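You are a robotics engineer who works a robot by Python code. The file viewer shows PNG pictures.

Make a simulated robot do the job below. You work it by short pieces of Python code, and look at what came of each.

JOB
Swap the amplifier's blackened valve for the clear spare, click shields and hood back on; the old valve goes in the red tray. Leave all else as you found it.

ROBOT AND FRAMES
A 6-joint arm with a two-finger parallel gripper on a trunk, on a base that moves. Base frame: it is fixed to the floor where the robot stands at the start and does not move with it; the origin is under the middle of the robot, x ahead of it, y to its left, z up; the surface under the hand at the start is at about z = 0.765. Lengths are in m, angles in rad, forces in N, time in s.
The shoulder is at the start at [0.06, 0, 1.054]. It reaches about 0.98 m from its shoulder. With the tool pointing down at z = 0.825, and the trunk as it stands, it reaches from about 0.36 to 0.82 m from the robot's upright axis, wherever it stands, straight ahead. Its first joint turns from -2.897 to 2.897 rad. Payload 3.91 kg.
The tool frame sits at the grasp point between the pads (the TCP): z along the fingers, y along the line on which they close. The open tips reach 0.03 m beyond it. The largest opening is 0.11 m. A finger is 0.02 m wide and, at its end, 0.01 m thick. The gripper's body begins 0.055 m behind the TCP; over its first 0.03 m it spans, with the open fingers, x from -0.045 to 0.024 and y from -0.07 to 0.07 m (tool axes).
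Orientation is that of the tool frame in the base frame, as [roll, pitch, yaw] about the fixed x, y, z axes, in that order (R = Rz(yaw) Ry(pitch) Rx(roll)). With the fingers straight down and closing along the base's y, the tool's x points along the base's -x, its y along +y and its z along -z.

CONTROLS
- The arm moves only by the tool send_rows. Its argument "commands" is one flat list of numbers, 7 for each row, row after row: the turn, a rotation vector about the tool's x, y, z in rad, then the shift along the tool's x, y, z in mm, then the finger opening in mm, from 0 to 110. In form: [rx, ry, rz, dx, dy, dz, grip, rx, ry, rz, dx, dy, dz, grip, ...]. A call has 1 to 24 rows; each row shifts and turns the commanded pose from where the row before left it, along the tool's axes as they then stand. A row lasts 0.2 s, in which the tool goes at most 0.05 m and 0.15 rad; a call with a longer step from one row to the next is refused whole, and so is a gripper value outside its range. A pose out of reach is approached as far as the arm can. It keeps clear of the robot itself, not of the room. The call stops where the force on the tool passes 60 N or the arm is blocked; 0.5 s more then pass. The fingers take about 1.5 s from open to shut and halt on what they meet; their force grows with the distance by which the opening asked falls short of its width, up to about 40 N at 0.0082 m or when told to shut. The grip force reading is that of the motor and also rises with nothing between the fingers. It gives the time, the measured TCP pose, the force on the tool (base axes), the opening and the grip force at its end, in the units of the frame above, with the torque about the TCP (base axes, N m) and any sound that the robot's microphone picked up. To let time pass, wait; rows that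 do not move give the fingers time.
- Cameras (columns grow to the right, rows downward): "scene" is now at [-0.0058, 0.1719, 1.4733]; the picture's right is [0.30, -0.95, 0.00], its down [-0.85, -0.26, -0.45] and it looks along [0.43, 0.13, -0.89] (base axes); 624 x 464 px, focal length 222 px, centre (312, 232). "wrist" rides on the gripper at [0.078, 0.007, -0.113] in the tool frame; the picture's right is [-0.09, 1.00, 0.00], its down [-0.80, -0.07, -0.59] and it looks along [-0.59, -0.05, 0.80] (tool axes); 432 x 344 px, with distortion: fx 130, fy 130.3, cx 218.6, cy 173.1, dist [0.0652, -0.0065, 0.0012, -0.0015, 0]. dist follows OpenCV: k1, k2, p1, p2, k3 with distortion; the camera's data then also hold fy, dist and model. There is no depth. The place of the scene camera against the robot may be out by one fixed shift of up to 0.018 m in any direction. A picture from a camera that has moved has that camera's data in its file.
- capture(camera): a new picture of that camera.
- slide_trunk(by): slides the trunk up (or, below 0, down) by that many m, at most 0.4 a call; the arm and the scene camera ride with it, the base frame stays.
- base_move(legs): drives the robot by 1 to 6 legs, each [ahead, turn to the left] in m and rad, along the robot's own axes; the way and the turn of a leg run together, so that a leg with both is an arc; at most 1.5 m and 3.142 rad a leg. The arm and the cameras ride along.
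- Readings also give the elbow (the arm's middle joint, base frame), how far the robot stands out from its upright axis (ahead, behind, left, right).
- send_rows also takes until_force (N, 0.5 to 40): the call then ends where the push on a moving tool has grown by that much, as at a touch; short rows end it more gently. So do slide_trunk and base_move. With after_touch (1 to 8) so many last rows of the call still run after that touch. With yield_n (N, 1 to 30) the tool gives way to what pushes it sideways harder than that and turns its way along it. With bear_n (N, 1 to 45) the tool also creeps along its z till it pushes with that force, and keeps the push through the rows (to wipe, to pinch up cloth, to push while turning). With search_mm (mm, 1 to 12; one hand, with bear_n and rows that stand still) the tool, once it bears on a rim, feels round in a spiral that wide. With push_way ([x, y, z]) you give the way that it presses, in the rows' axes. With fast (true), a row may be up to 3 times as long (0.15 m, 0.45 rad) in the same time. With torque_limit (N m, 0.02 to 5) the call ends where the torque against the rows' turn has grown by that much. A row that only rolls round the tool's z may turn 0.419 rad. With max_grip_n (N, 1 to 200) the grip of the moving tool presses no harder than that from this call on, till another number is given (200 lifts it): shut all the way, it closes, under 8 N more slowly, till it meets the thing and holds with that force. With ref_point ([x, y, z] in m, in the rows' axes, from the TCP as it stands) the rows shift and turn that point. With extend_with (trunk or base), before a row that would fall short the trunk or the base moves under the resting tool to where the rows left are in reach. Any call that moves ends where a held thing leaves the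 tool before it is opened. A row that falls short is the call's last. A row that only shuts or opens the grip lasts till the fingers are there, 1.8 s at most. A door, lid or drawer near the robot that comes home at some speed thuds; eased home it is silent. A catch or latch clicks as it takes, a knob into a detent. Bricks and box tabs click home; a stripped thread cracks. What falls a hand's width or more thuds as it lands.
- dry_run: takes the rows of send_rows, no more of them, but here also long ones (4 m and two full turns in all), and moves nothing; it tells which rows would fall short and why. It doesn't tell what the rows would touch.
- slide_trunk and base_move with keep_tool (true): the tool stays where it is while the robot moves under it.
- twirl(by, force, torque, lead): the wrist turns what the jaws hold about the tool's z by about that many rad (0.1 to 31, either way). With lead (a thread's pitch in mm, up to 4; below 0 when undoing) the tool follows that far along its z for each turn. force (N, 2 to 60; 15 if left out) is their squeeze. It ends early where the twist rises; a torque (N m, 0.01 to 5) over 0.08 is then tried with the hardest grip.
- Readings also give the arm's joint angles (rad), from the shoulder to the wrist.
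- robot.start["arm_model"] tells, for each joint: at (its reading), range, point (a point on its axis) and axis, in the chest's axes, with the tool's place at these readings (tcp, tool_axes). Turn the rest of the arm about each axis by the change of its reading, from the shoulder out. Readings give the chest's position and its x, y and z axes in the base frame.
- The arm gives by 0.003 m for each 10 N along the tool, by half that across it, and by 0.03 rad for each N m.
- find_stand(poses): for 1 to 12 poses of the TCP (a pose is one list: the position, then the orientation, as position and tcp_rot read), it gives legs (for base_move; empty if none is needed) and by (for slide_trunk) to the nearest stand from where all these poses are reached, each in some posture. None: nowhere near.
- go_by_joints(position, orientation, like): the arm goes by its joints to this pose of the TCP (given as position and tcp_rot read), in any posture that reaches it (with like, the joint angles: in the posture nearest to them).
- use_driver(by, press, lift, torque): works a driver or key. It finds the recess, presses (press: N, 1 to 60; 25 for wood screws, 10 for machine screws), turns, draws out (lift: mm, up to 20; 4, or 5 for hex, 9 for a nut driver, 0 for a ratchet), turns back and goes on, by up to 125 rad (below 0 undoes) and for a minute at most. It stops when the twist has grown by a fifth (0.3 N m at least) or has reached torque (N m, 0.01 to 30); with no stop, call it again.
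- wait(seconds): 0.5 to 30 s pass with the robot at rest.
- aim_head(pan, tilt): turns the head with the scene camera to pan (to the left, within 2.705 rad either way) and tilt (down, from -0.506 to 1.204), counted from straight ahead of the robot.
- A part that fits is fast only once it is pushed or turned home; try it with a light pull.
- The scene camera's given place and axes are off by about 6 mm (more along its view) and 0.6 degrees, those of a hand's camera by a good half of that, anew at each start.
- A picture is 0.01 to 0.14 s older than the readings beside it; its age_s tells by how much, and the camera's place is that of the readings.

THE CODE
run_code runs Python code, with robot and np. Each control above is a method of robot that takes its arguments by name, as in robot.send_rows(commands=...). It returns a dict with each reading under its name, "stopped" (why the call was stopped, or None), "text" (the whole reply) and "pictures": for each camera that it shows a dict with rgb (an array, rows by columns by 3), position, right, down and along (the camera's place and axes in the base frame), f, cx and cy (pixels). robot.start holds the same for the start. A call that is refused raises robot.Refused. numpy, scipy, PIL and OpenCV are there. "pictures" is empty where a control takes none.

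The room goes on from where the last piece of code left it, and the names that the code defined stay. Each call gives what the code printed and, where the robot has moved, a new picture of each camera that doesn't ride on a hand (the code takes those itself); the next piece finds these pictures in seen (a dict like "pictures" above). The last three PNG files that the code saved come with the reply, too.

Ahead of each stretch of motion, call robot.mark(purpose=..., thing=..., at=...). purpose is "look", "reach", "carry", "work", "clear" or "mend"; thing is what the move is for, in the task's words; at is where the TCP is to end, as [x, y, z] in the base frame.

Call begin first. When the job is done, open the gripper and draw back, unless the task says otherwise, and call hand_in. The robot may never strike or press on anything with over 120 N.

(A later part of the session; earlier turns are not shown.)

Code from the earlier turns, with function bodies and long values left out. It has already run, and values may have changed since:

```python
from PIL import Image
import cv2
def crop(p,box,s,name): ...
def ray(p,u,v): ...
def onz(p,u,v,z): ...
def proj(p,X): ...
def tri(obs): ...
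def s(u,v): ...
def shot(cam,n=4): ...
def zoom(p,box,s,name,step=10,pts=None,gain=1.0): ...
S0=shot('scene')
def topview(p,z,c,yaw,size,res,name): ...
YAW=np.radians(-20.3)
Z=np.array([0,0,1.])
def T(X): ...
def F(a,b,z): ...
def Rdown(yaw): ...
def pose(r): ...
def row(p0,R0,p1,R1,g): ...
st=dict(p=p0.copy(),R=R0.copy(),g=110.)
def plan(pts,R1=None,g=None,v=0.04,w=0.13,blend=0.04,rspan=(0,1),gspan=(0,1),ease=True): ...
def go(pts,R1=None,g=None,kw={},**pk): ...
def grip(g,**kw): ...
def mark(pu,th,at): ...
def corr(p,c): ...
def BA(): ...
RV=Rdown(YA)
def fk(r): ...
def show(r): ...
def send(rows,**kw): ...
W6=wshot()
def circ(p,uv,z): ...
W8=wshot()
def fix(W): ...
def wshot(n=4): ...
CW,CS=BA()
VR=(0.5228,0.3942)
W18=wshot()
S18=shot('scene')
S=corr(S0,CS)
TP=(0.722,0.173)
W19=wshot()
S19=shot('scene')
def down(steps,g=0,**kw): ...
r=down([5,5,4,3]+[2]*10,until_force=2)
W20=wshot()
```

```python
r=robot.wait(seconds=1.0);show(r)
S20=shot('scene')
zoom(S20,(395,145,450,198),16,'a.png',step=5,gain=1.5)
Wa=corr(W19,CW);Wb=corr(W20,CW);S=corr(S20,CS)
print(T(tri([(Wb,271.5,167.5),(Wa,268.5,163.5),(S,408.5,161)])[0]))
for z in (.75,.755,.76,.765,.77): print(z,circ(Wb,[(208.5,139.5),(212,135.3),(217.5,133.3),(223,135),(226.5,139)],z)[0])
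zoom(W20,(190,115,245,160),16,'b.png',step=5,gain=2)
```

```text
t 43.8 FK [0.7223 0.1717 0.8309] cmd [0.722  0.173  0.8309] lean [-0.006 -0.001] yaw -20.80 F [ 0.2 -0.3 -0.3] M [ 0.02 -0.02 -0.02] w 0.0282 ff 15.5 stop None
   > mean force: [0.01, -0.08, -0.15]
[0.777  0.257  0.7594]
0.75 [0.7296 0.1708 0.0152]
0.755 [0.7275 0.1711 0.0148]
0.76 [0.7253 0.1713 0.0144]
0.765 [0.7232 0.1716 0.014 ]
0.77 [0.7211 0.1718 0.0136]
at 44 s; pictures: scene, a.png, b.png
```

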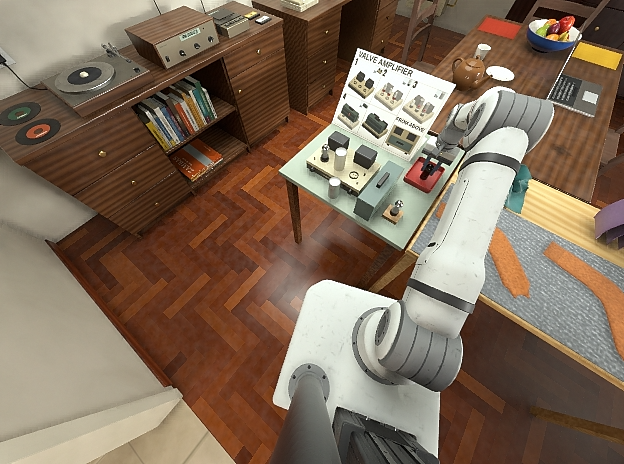

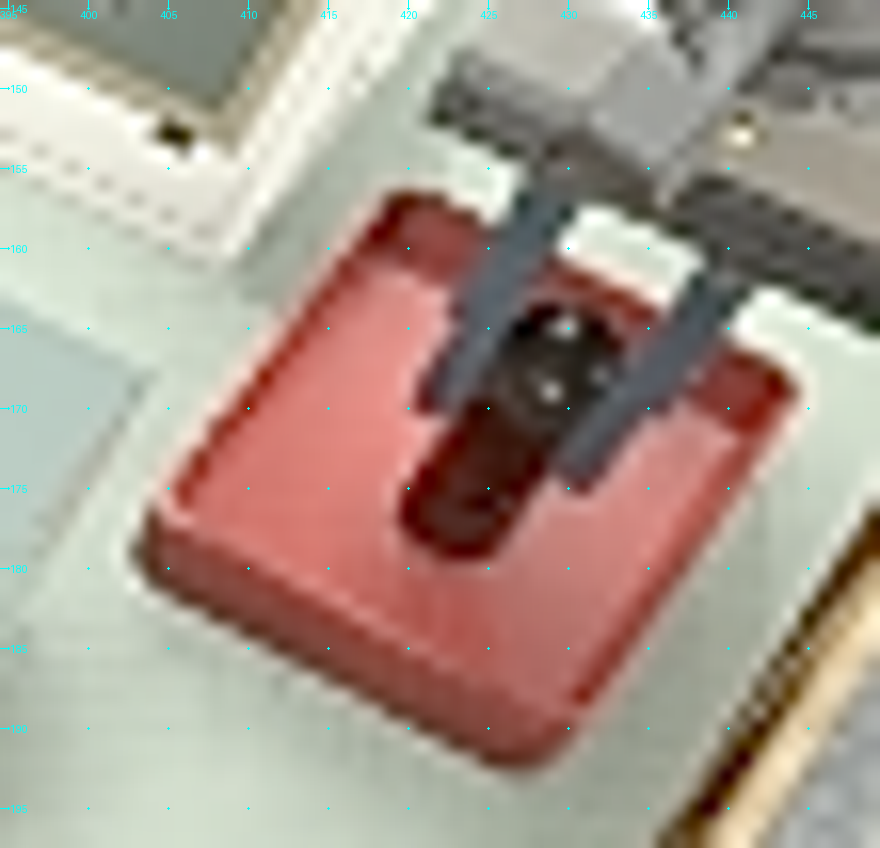

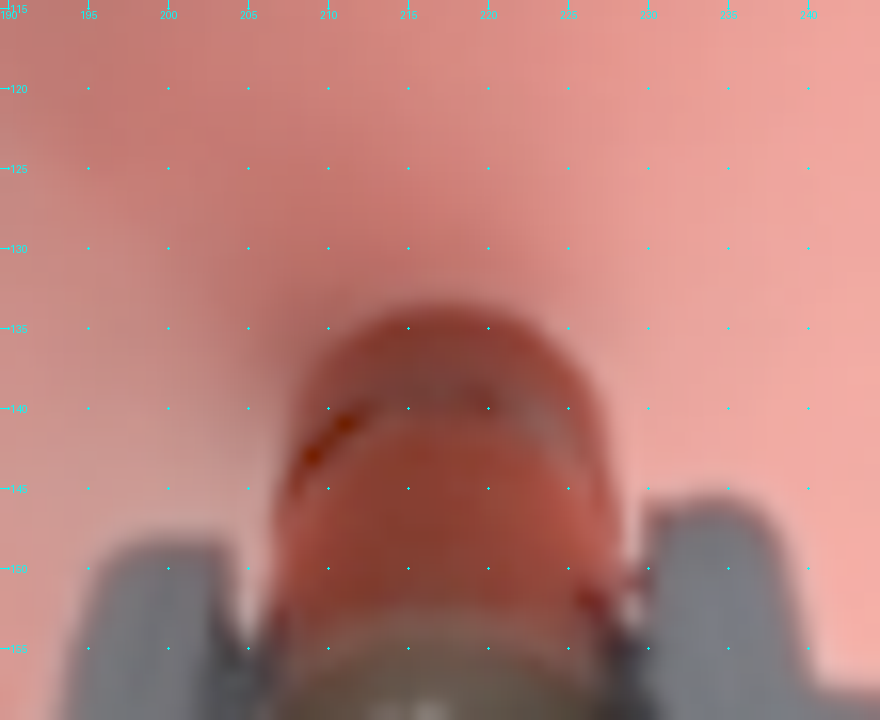

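```python
r=down([1.5]*14,until_force=3.5)
W21=wshot()
zoom(W21,(160,90,290,200),8,'a.png')
```

```text
t 44.7 FK [0.7226 0.1718 0.8303] cmd [0.7226 0.1718 0.8303] lean [-0.006 -0.001] yaw -20.80 F [-0.5  0.9  1.6] M [-0.02 -0.02 -0.01] w 0.0282 ff 15.5 stop stopped in row 2: the force on the tool changed by as much as was asked; the commanded pose now lies on the row's line, as far along as the tool got
   > stopped in row 2: the force on the tool changed by as much as was asked; the commanded pose now lies on the row's line, as far along as the tool got
at 45 s; pictures: scene, a.png
```

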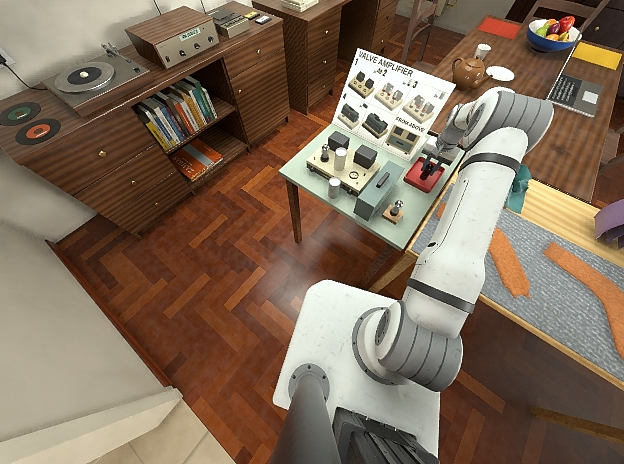

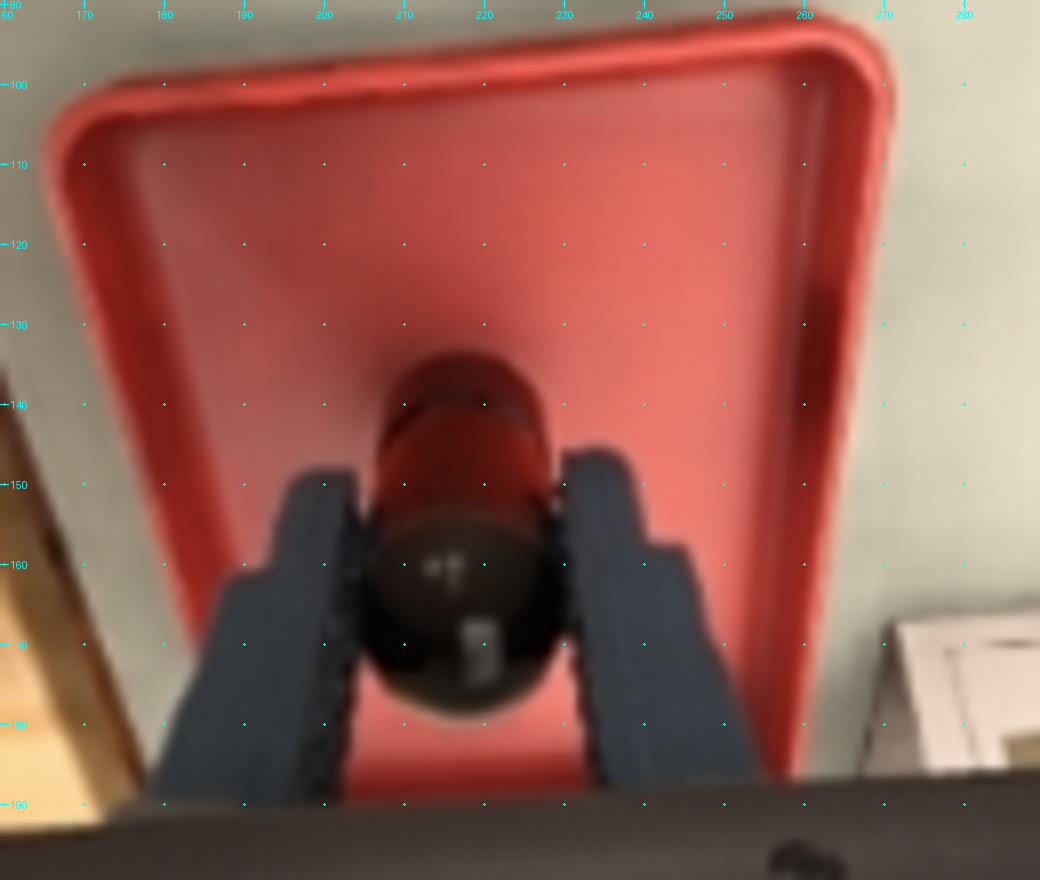

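```python
mark('clear','blackened valve',F(*TP,0.8303))
r=send([[0,0,0,0,0,0,g] for g in (31,36)])
W22=wshot()
zoom(W22,(180,110,255,190),10,'a.png',step=5,gain=1.5)
```

```text
t 45.5 FK [0.7218 0.1717 0.8299] cmd [0.722  0.173  0.8303] lean [-0.006 -0.001] yaw -20.68 F [ 0.8 -1.1  0. ] M [0.02 0.04 0.01] w 0.0357 ff 0.0 stop None
   > mean force: [-0.03, -0.43, 0.22]
at 46 s; pictures: scene, a.png
```

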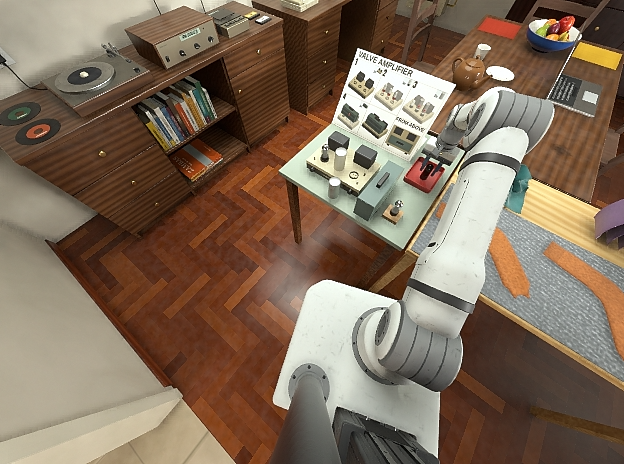

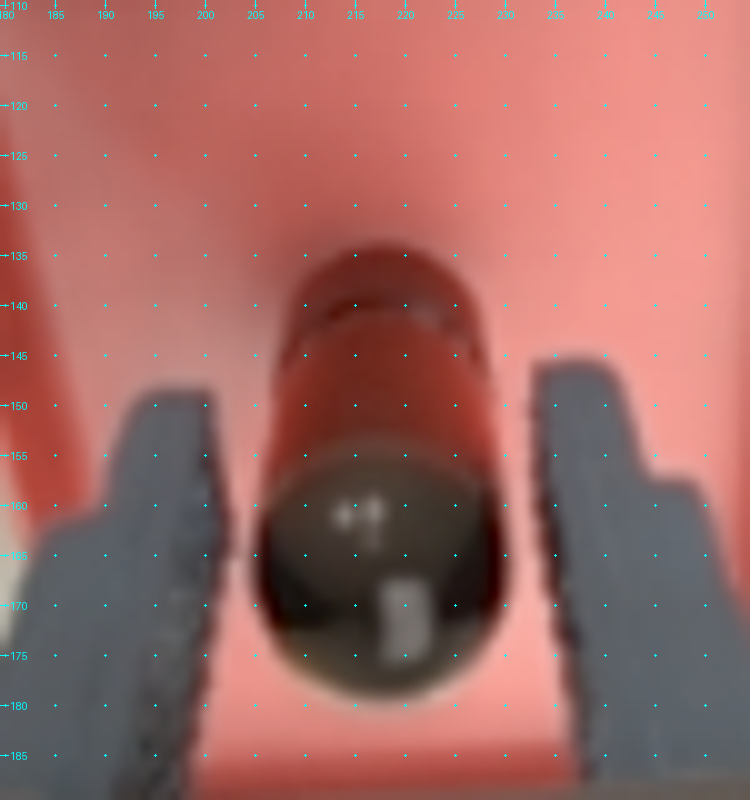

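```python
SV=(0.4875,0.1848)
mark('reach','clear spare valve',F(*SV,0.884))
r=go([F(*TP,0.915),F(*SV,0.915),F(*SV,0.884)],RV,46,v=0.035,blend=0.03,gspan=(0,0.06))
W23=wshot()
zoom(W23,(110,10,432,200),3.5,'a.png',step=20)
zoom(W23,(185,100,250,175),13,'b.png',step=5,gain=1.3)
```

```text
t 48.4 FK [0.4878 0.1836 0.8856] cmd [0.4875 0.1848 0.884 ] lean [-0.007 -0.003] yaw -20.69 F [0.1 0.7 0.7] M [-0.    0.03  0.01] w 0.0459 ff 0.0 stop None
at 48 s; pictures: scene, a.png, b.png
```

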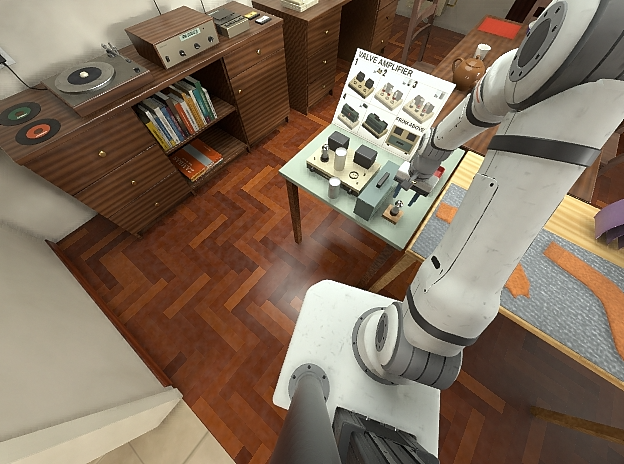

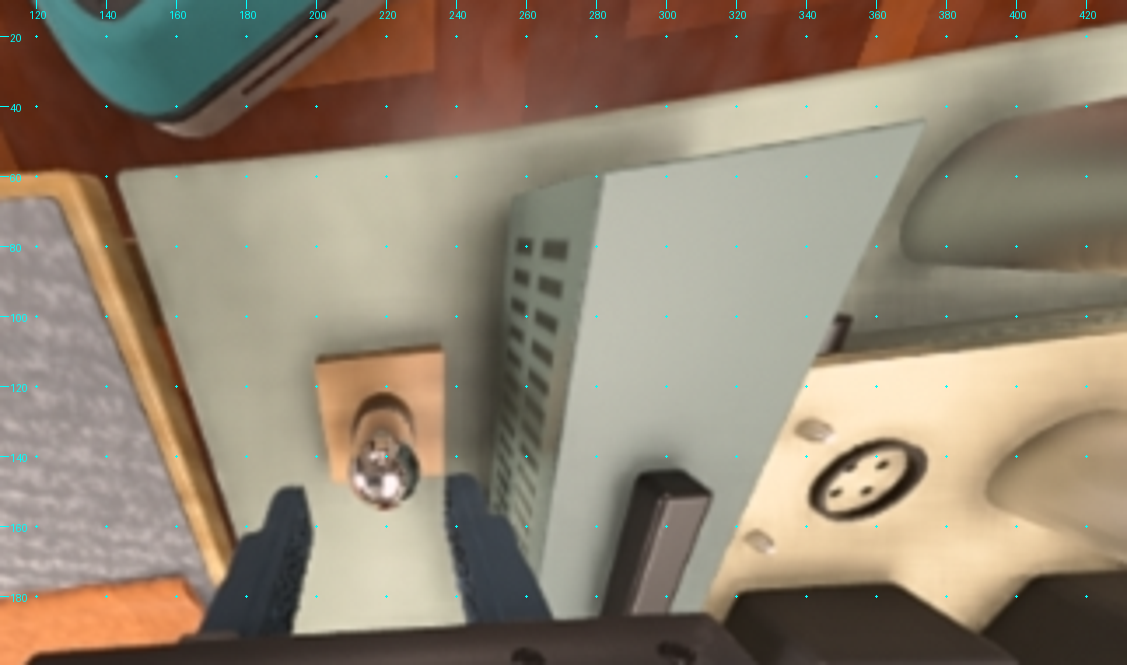

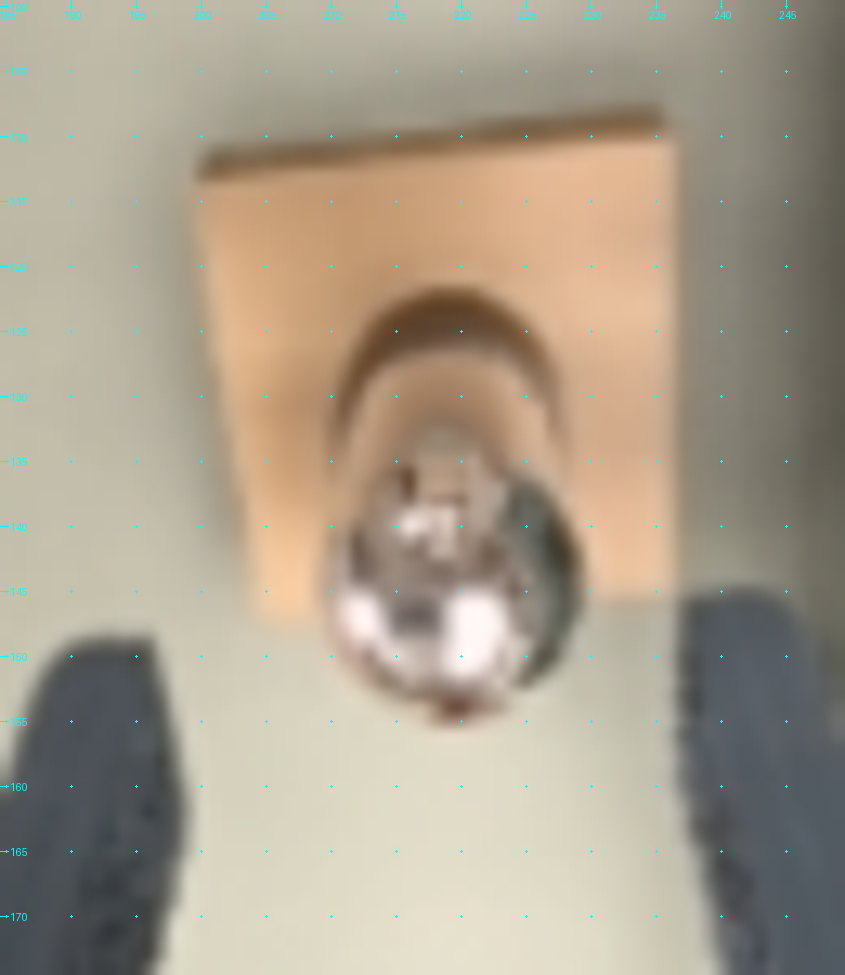

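```python
W=corr(W23,CW)
a=topview(W,0.802,F(0.523,0.394,0),YAW,0.08,0.00016,None)
b=topview(W,0.767,F(0.4875,0.185,0),YAW,0.08,0.00016,None)
c=topview(corr(W18,CW),0.802,F(0.523,0.394,0),YAW,0.08,0.00016,None)
Image.fromarray(np.hstack([a,c,b])).save('a.png')
zoom(W23,(330,120,385,170),18,'b.png',step=5)
print(T(tri([(W,219.2,144.7),(corr(W6,CW),137,125.7)])[0]))
for z in (.825,.828,.831): print(T(onz(W,219.2,144.7,z)))
for z in (.764,.767,.77):
    P=np.array([T(onz(W,*uv,z)) for uv in ((199.5,113.5),(236.3,109.7),(236.5,145.5),(203.7,147.4))])
    print(P.mean(0),P[:,:2].tolist(),circ(W,[(210.7,129),(213,124.3),(219,121.4),(224.5,123.6),(227.5,128.5)],z)[0])
print(T(tri([(W,199.5,113.5),(corr(W6,CW),128.5,93.3),(corr(W8,CW),68,92)])[0]))
```

```text
[0.4861 0.1861 0.8324]
[0.489 0.186 0.825]
[0.4877 0.1861 0.828 ]
[0.4864 0.1862 0.831 ]
[0.489  0.1858 0.764 ] [[0.45855017809152687, 0.1560927280886759], [0.4583157262516061, 0.21688706616050227], [0.5205483670007195, 0.21687410060247084], [0.5187839446297868, 0.1532396872959302]] [0.489  0.186  0.0152]
[0.4881 0.1859 0.767 ] [[0.45796251374561375, 0.15655406983720882], [0.45773106065654257, 0.21657081933048755], [0.519167716249897, 0.216558019608127], [0.5174258616825936, 0.1537375207969015]] [0.488  0.1861 0.015 ]
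[0.4871 0.1859 0.77  ] [[0.4573748493997007, 0.15701541158574175], [0.45714639506147914, 0.2162545725004729], [0.5177870654990745, 0.2162419386137832], [0.5160677787354003, 0.15423535429787272]] [0.487  0.1862 0.0148]
[0.4574 0.1569 0.7693]
at 48 s; pictures: a.png, b.png
```

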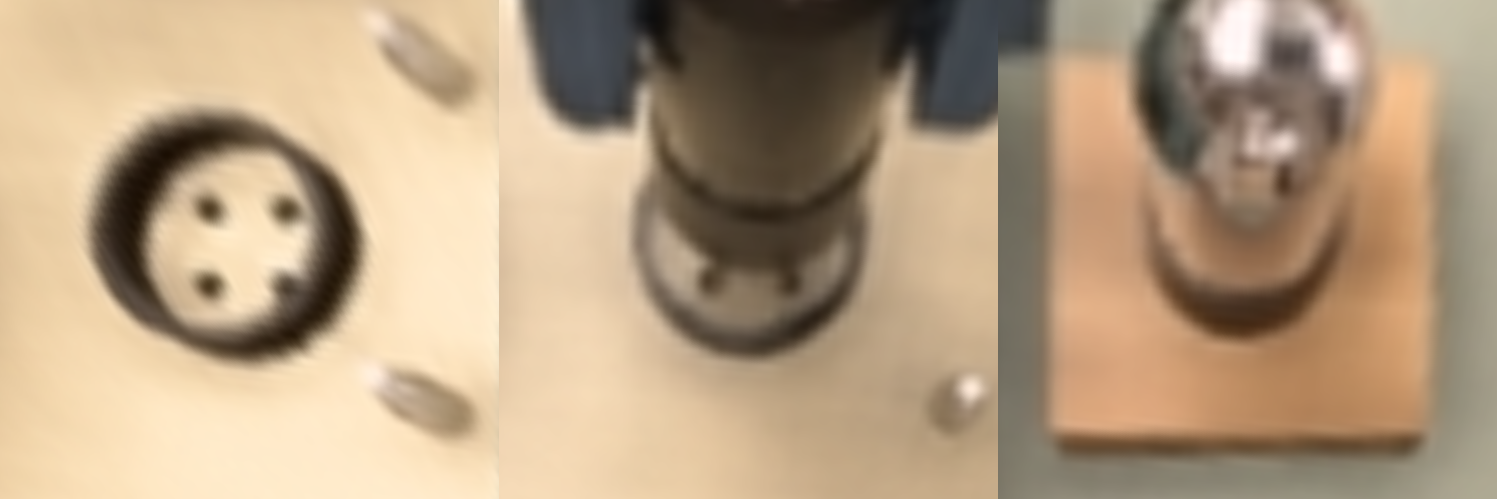

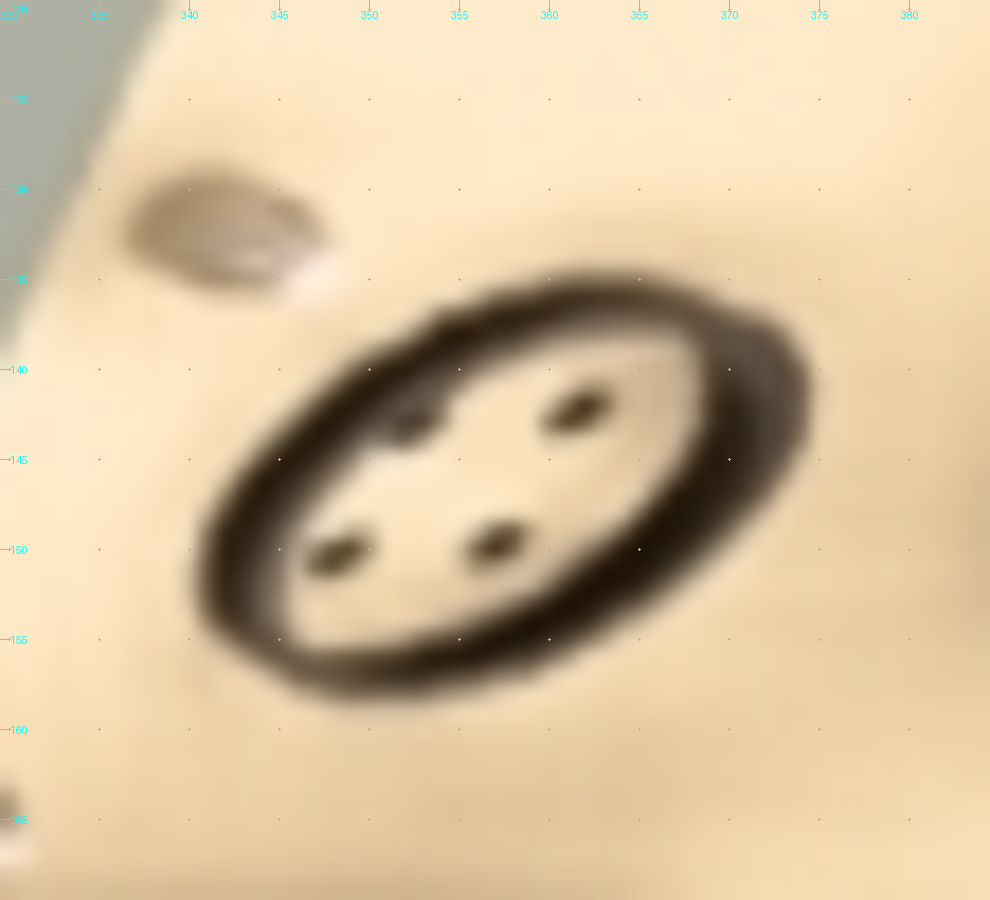

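```python
SV=(0.4876,0.1868)
mark('reach','clear spare valve',F(*SV,0.831))
r=go([F(*SV,0.831)],RV,42,v=0.016)
W24=wshot()
zoom(W24,(180,110,255,190),12,'a.png',step=5,gain=1.5)
r=grip(0,max_grip_n=18)
W25=wshot()
zoom(W25,(180,110,255,190),12,'b.png',step=5,gain=1.5)
```

```text
t 50.0 FK [0.4878 0.185  0.8326] cmd [0.4876 0.1868 0.831 ] lean [-0.006 -0.002] yaw -20.86 F [-0.1  0.6  0.1] M [-0.01 -0.    0.02] w 0.0427 ff 0.1 stop None
t 51.4 FK [0.4876 0.1859 0.8314] cmd [0.4876 0.1868 0.831 ] lean [-0.009 -0.003] yaw -20.75 F [-0.3 -1.4  0.5] M [0.01 0.01 0.02] w 0.0283 ff 15.2 stop None
   > mean force: [-0.07, 0.05, 0.13]
at 51 s; pictures: scene, a.png, b.png
```

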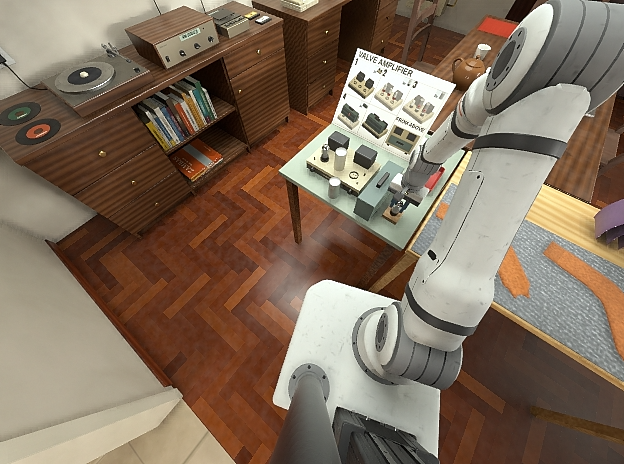

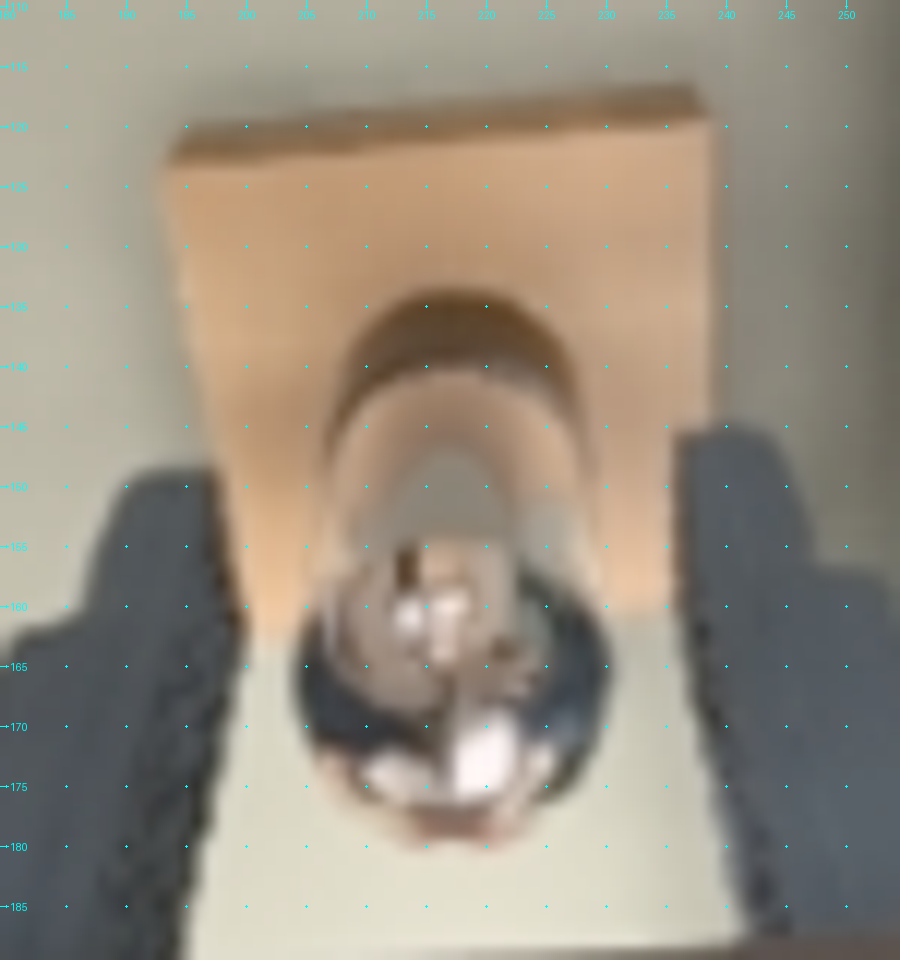

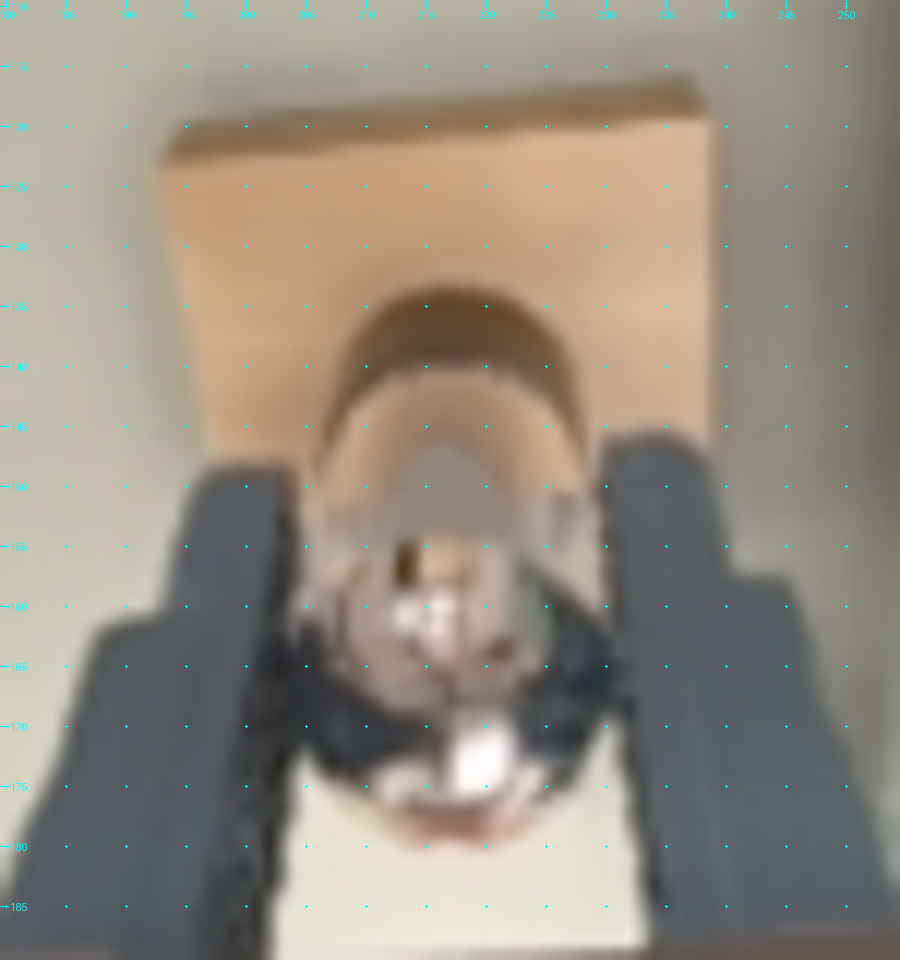

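```python
mark('carry','clear spare valve',F(*SV,0.875))
r=go([F(*SV,0.875)],v=0.005,ease=False,kw=dict(until_force=25))
W26=wshot();S26=shot('scene')
zoom(W26,(180,100,255,190),11,'a.png',step=5,gain=1.5)
zoom(S26,(370,170,430,230),14,'b.png')
```

```text
t 53.7 FK [0.488  0.1851 0.8757] cmd [0.4876 0.1868 0.875 ] lean [-0.007 -0.003] yaw -20.86 F [-0.5  0.5 -1. ] M [-0.03 -0.03  0.04] w 0.0283 ff 15.5 stop None
at 54 s; pictures: scene, a.png, b.png
```

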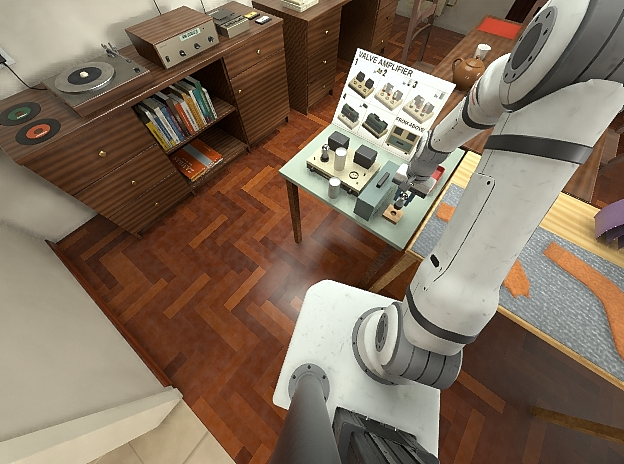

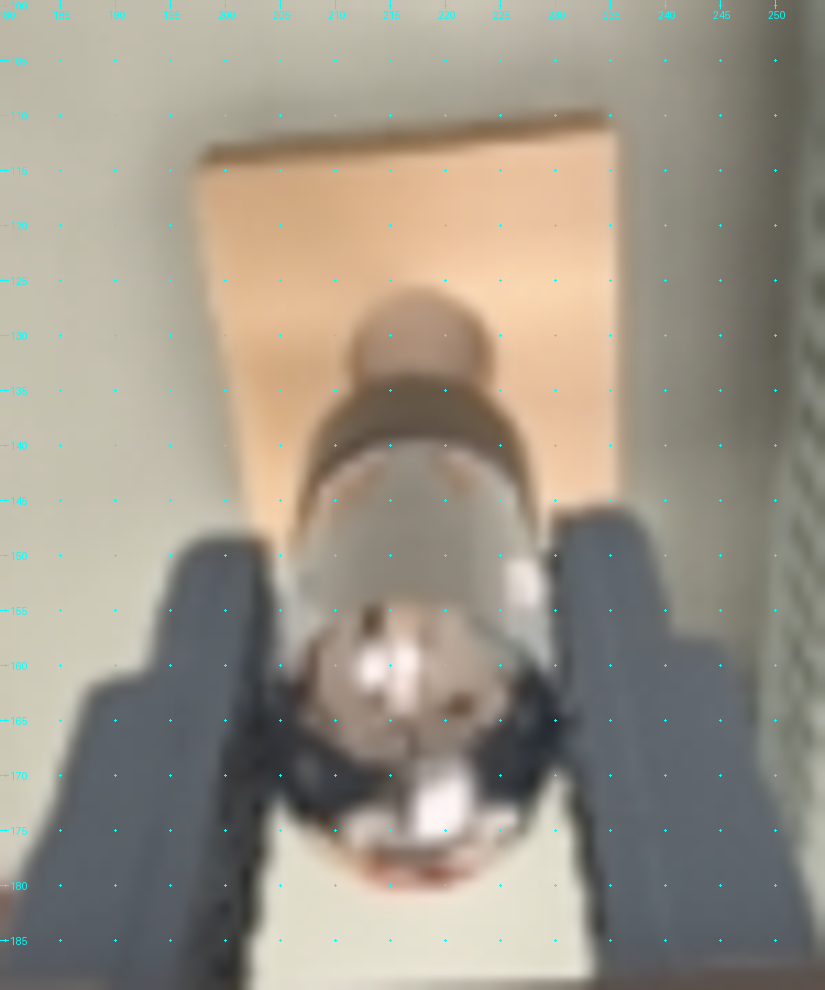

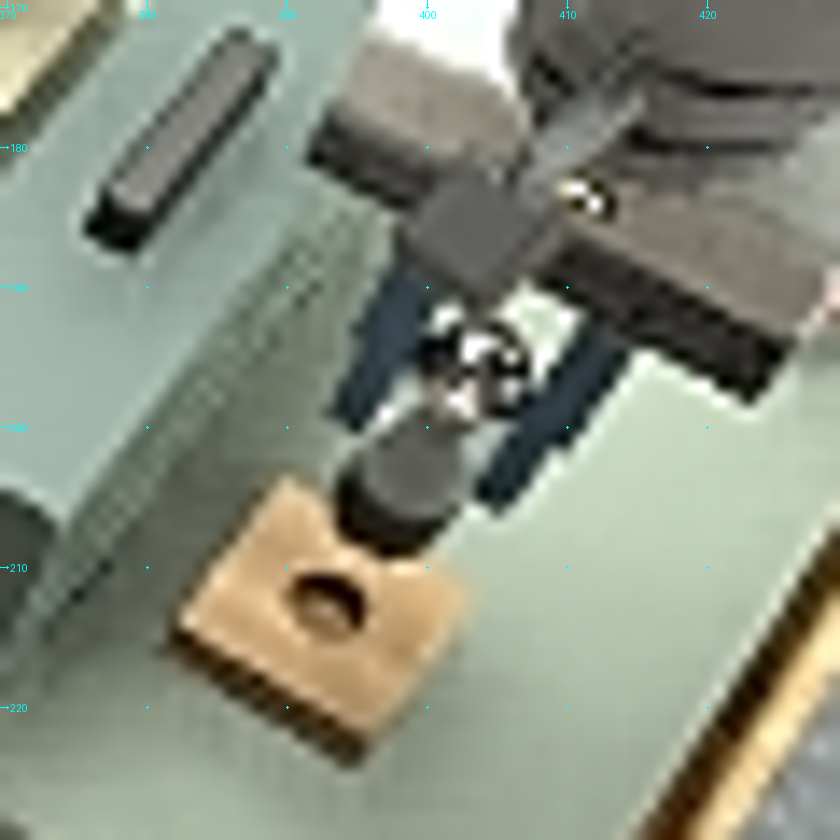

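```python
mark('carry','clear spare valve',F(*VR,0.866))
r=go([F(*SV,0.98),F(*VR,0.98),F(*VR,0.895)],RV,v=0.032,blend=0.04)
W27=wshot()
zoom(W27,(180,110,255,190),12,'a.png',step=5,gain=1.5)
def align(Wa,Wb,z,c,size=0.12,maskr=None):
    # shift (a,b in mm) of the hand in Wb against Wa, from the flat parts at height z, both drawn with Wa's a,b
    Wb2=dict(Wb);d=Wb['tcp'][0]-Wa['tcp'][0];d[2]=0;Wb2['position']=Wb['position']-d
    return topview(corr(Wa,CW),z,c,YAW,size,size/600,None),topview(corr(Wb2,CW),z,c,YAW,size,size/600,None)
a,b=align(W18,W27,0.802,F(0.51,0.38,0))
ga=cv2.cvtColor(a,cv2.COLOR_RGB2GRAY);gb=cv2.cvtColor(b,cv2.COLOR_RGB2GRAY)
Image.fromarray(np.hstack([np.dstack([ga,gb,gb]),b])).save('b.png')
def match(ga,gb,box,m=25):
    t=ga[box[1]:box[3],box[0]:box[2]];s=gb[box[1]-m:box[3]+m,box[0]-m:box[2]+m]
    _,mx,_,l=cv2.minMaxLoc(cv2.matchTemplate(s,t,cv2.TM_CCOEFF_NORMED));return mx,'feature moved a,b mm',-(l[1]-m)*.2,-(l[0]-m)*.2
print(match(ga,gb,(125,265,335,350)),match(ga,gb,(430,420,560,520)),match(ga,gb,(355,325,435,410)))
```

```text
t 57.0 FK [0.5223 0.3928 0.8957] cmd [0.5228 0.3942 0.895 ] lean [-0.009 -0.004] yaw -20.74 F [-0.9  0.5 -0.9] M [ 0.   -0.04  0.  ] w 0.0283 ff 15.8 stop None
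(0.9920284748077393, 'feature moved a,b mm', -0.4, 0.2) (0.9979217648506165, 'feature moved a,b mm', 0.0, 0.2) (0.9677450656890869, 'feature moved a,b mm', -0.2, 0.4)
at 57 s; pictures: scene, a.png, b.png
```

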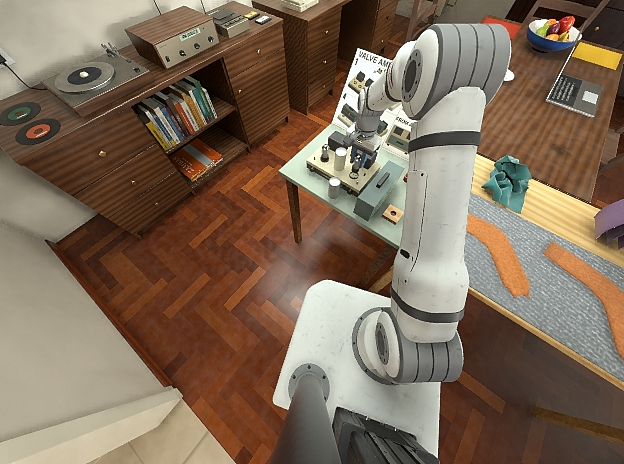

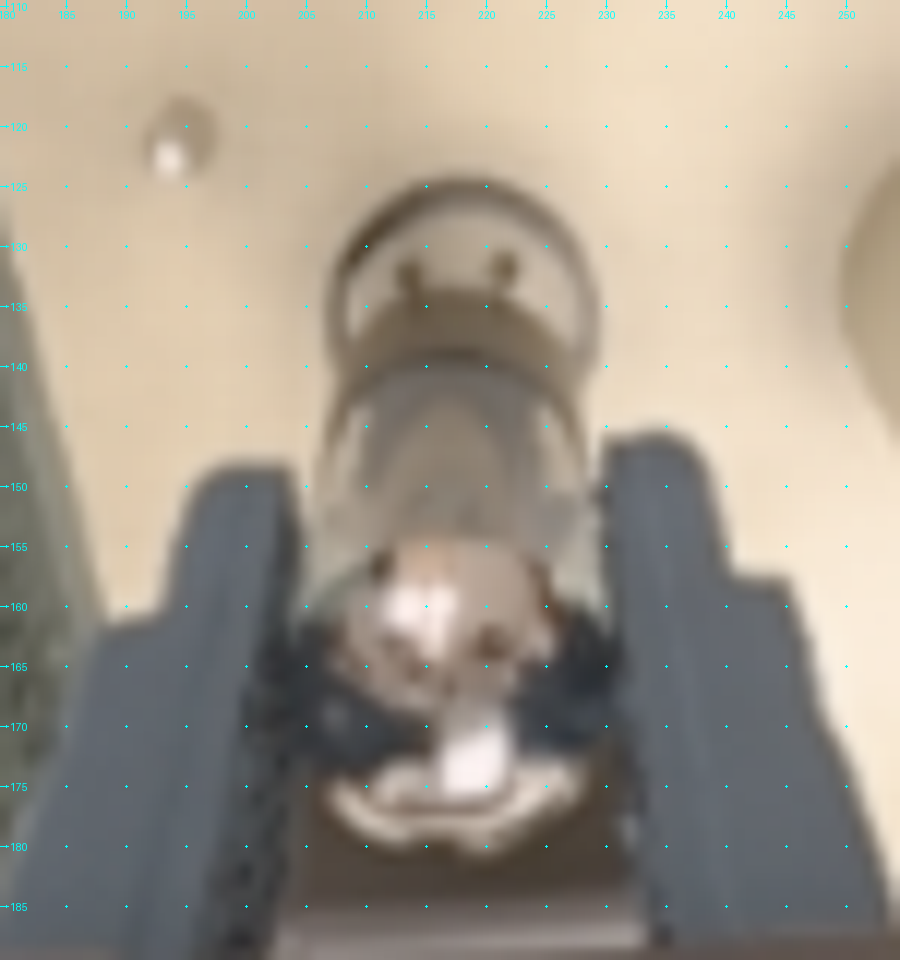

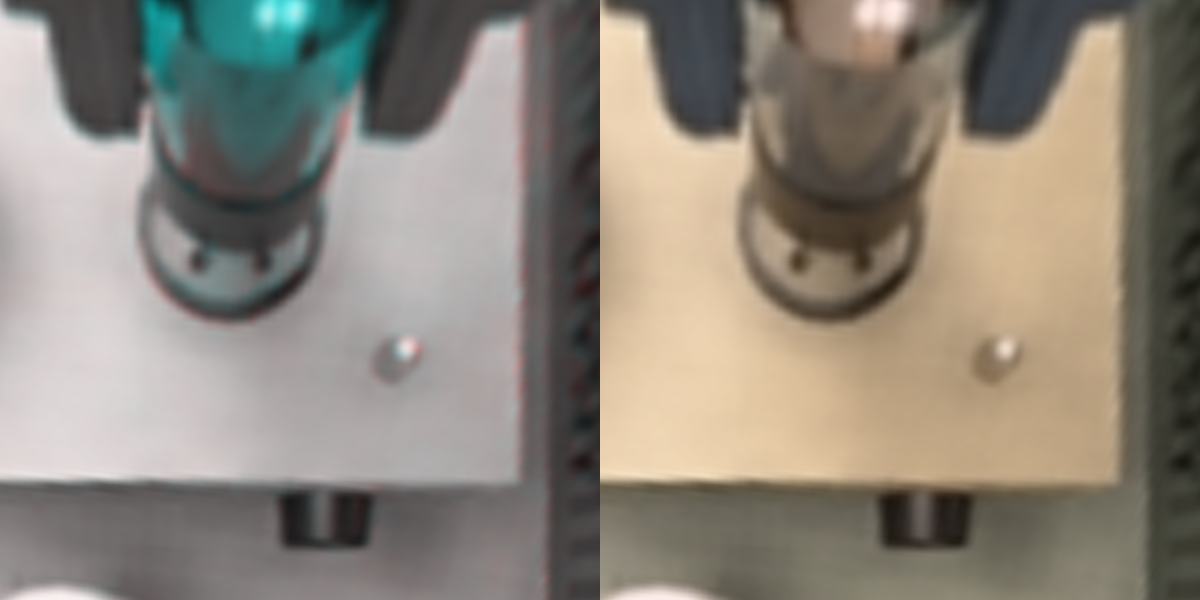

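```python
def down(steps,g=0,shift=(0,0),**kw):
    p0=st['p']+F(shift[0],shift[1],0)/1000;R0=st['R'].copy()
    d=R0.T@(-Z)
    rows=[[0,0,0,*(d*s),g] for s in steps]
    rows[0][3:6]=list(np.array(rows[0][3:6])+R0.T@F(shift[0],shift[1],0))
    r=send(rows,**kw)
    if r['stopped'] and 'bear_n' not in kw:
        p0[2]=fk(r)[0][2];st['p']=p0;st['R']=R0
    return r
mark('work','clear spare valve',F(*VR,0.8655))
r=down([5,4,3]+[2]*11,shift=(0.2,0.6),until_force=6)
W28=wshot()
zoom(W28,(180,110,255,190),12,'a.png',step=5,gain=1.5)
```

```text
t 60.1 FK [0.5238 0.3932 0.8642] cmd [0.523  0.3948 0.861 ] lean [-0.007 -0.003] yaw -20.81 F [-0.5 -0.1  2.5] M [-0.01 -0.04  0.03] w 0.0283 ff 15.2 stop None
   > heard: snap
at 60 s; pictures: scene, a.png
```

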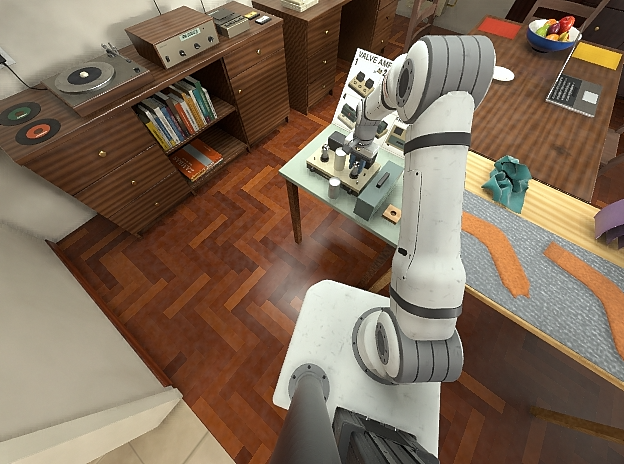

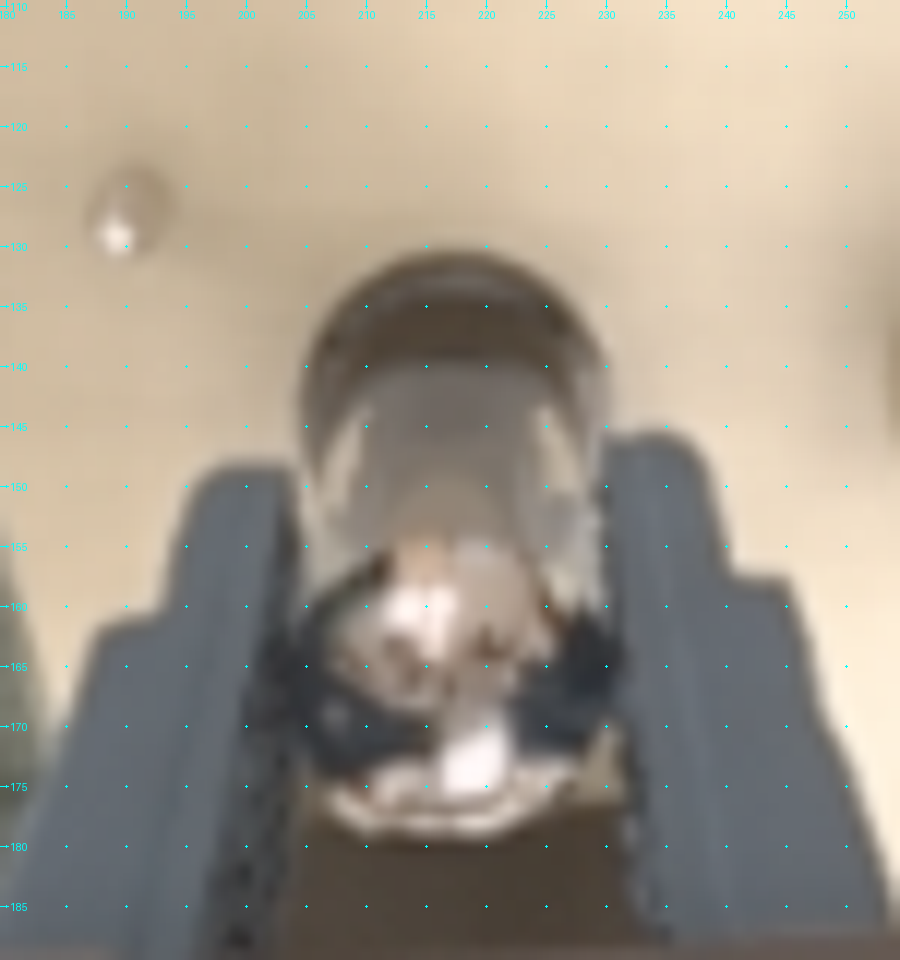

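```python
r=down([1,1,0,0])
r=down([-3,-2.5,-1,0,0,0])
```

```text
t 60.9 FK [0.524  0.3934 0.8611] cmd [0.523  0.3948 0.859 ] lean [-0.007 -0.003] yaw -20.71 F [ 1.  -3.2  8.8] M [-0.07  0.06 -0.01] w 0.0283 ff 15.8 stop None
   > mean force: [-0.39, -2.82, 8.55]
t 62.2 FK [0.5236 0.3937 0.8636] cmd [0.523  0.3948 0.8655] lean [-0.007 -0.003] yaw -20.69 F [-1.  -1.3 -7. ] M [ 0.06 -0.03 -0.01] w 0.0283 ff 15.8 stop None
   > mean force: [-1.02, -0.27, -6.67]
at 62 s; pictures: scene
```

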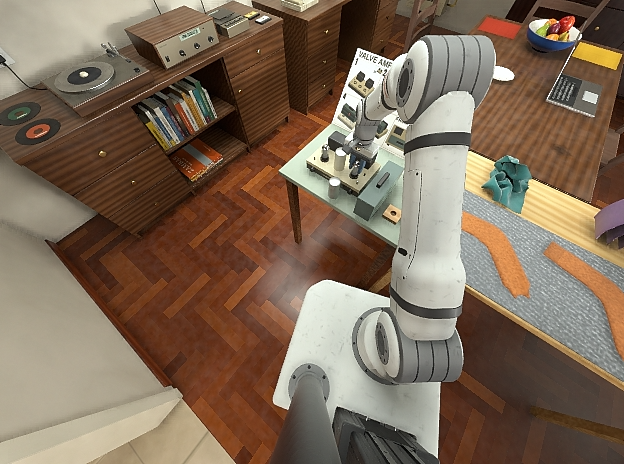

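```python
mark('clear','clear spare valve',F(0.523,0.3948,0.863))
r=send([[0,0,0,0,0,2.5,0],[0,0,0,0,0,0,42]])
W29=wshot()
zoom(W29,(180,110,255,190),10,'a.png',step=5,gain=1.5)
SP2=(0.4293,0.4270)
mark('reach','right shield',F(*SP2,0.872))
r=go([F(0.523,0.3948,0.94),F(*SP2,0.93),F(*SP2,0.872)],RV,55,v=0.028,blend=0.03,gspan=(0.3,0.8))
W30=wshot();S30=shot('scene')
zoom(W30,(165,90,325,190),7,'b.png')
zoom(S30,(300,125,390,210),10,'c.png')
```

```text
t 63.1 FK [0.5237 0.3938 0.8631] cmd [0.523  0.3948 0.863 ] lean [-0.008 -0.004] yaw -20.69 F [ 0.5 -0.2  0.4] M [0.01 0.01 0.03] w 0.0419 ff 0.0 stop None
t 65.6 FK [0.4279 0.4261 0.8722] cmd [0.4293 0.427  0.872 ] lean [-0.005 -0.003] yaw -20.76 F [-0.6 -1.  -0.4] M [-0.03 -0.    0.02] w 0.0532 ff 0.0 stop None
at 66 s; pictures: scene, a.png, b.png, c.png
```

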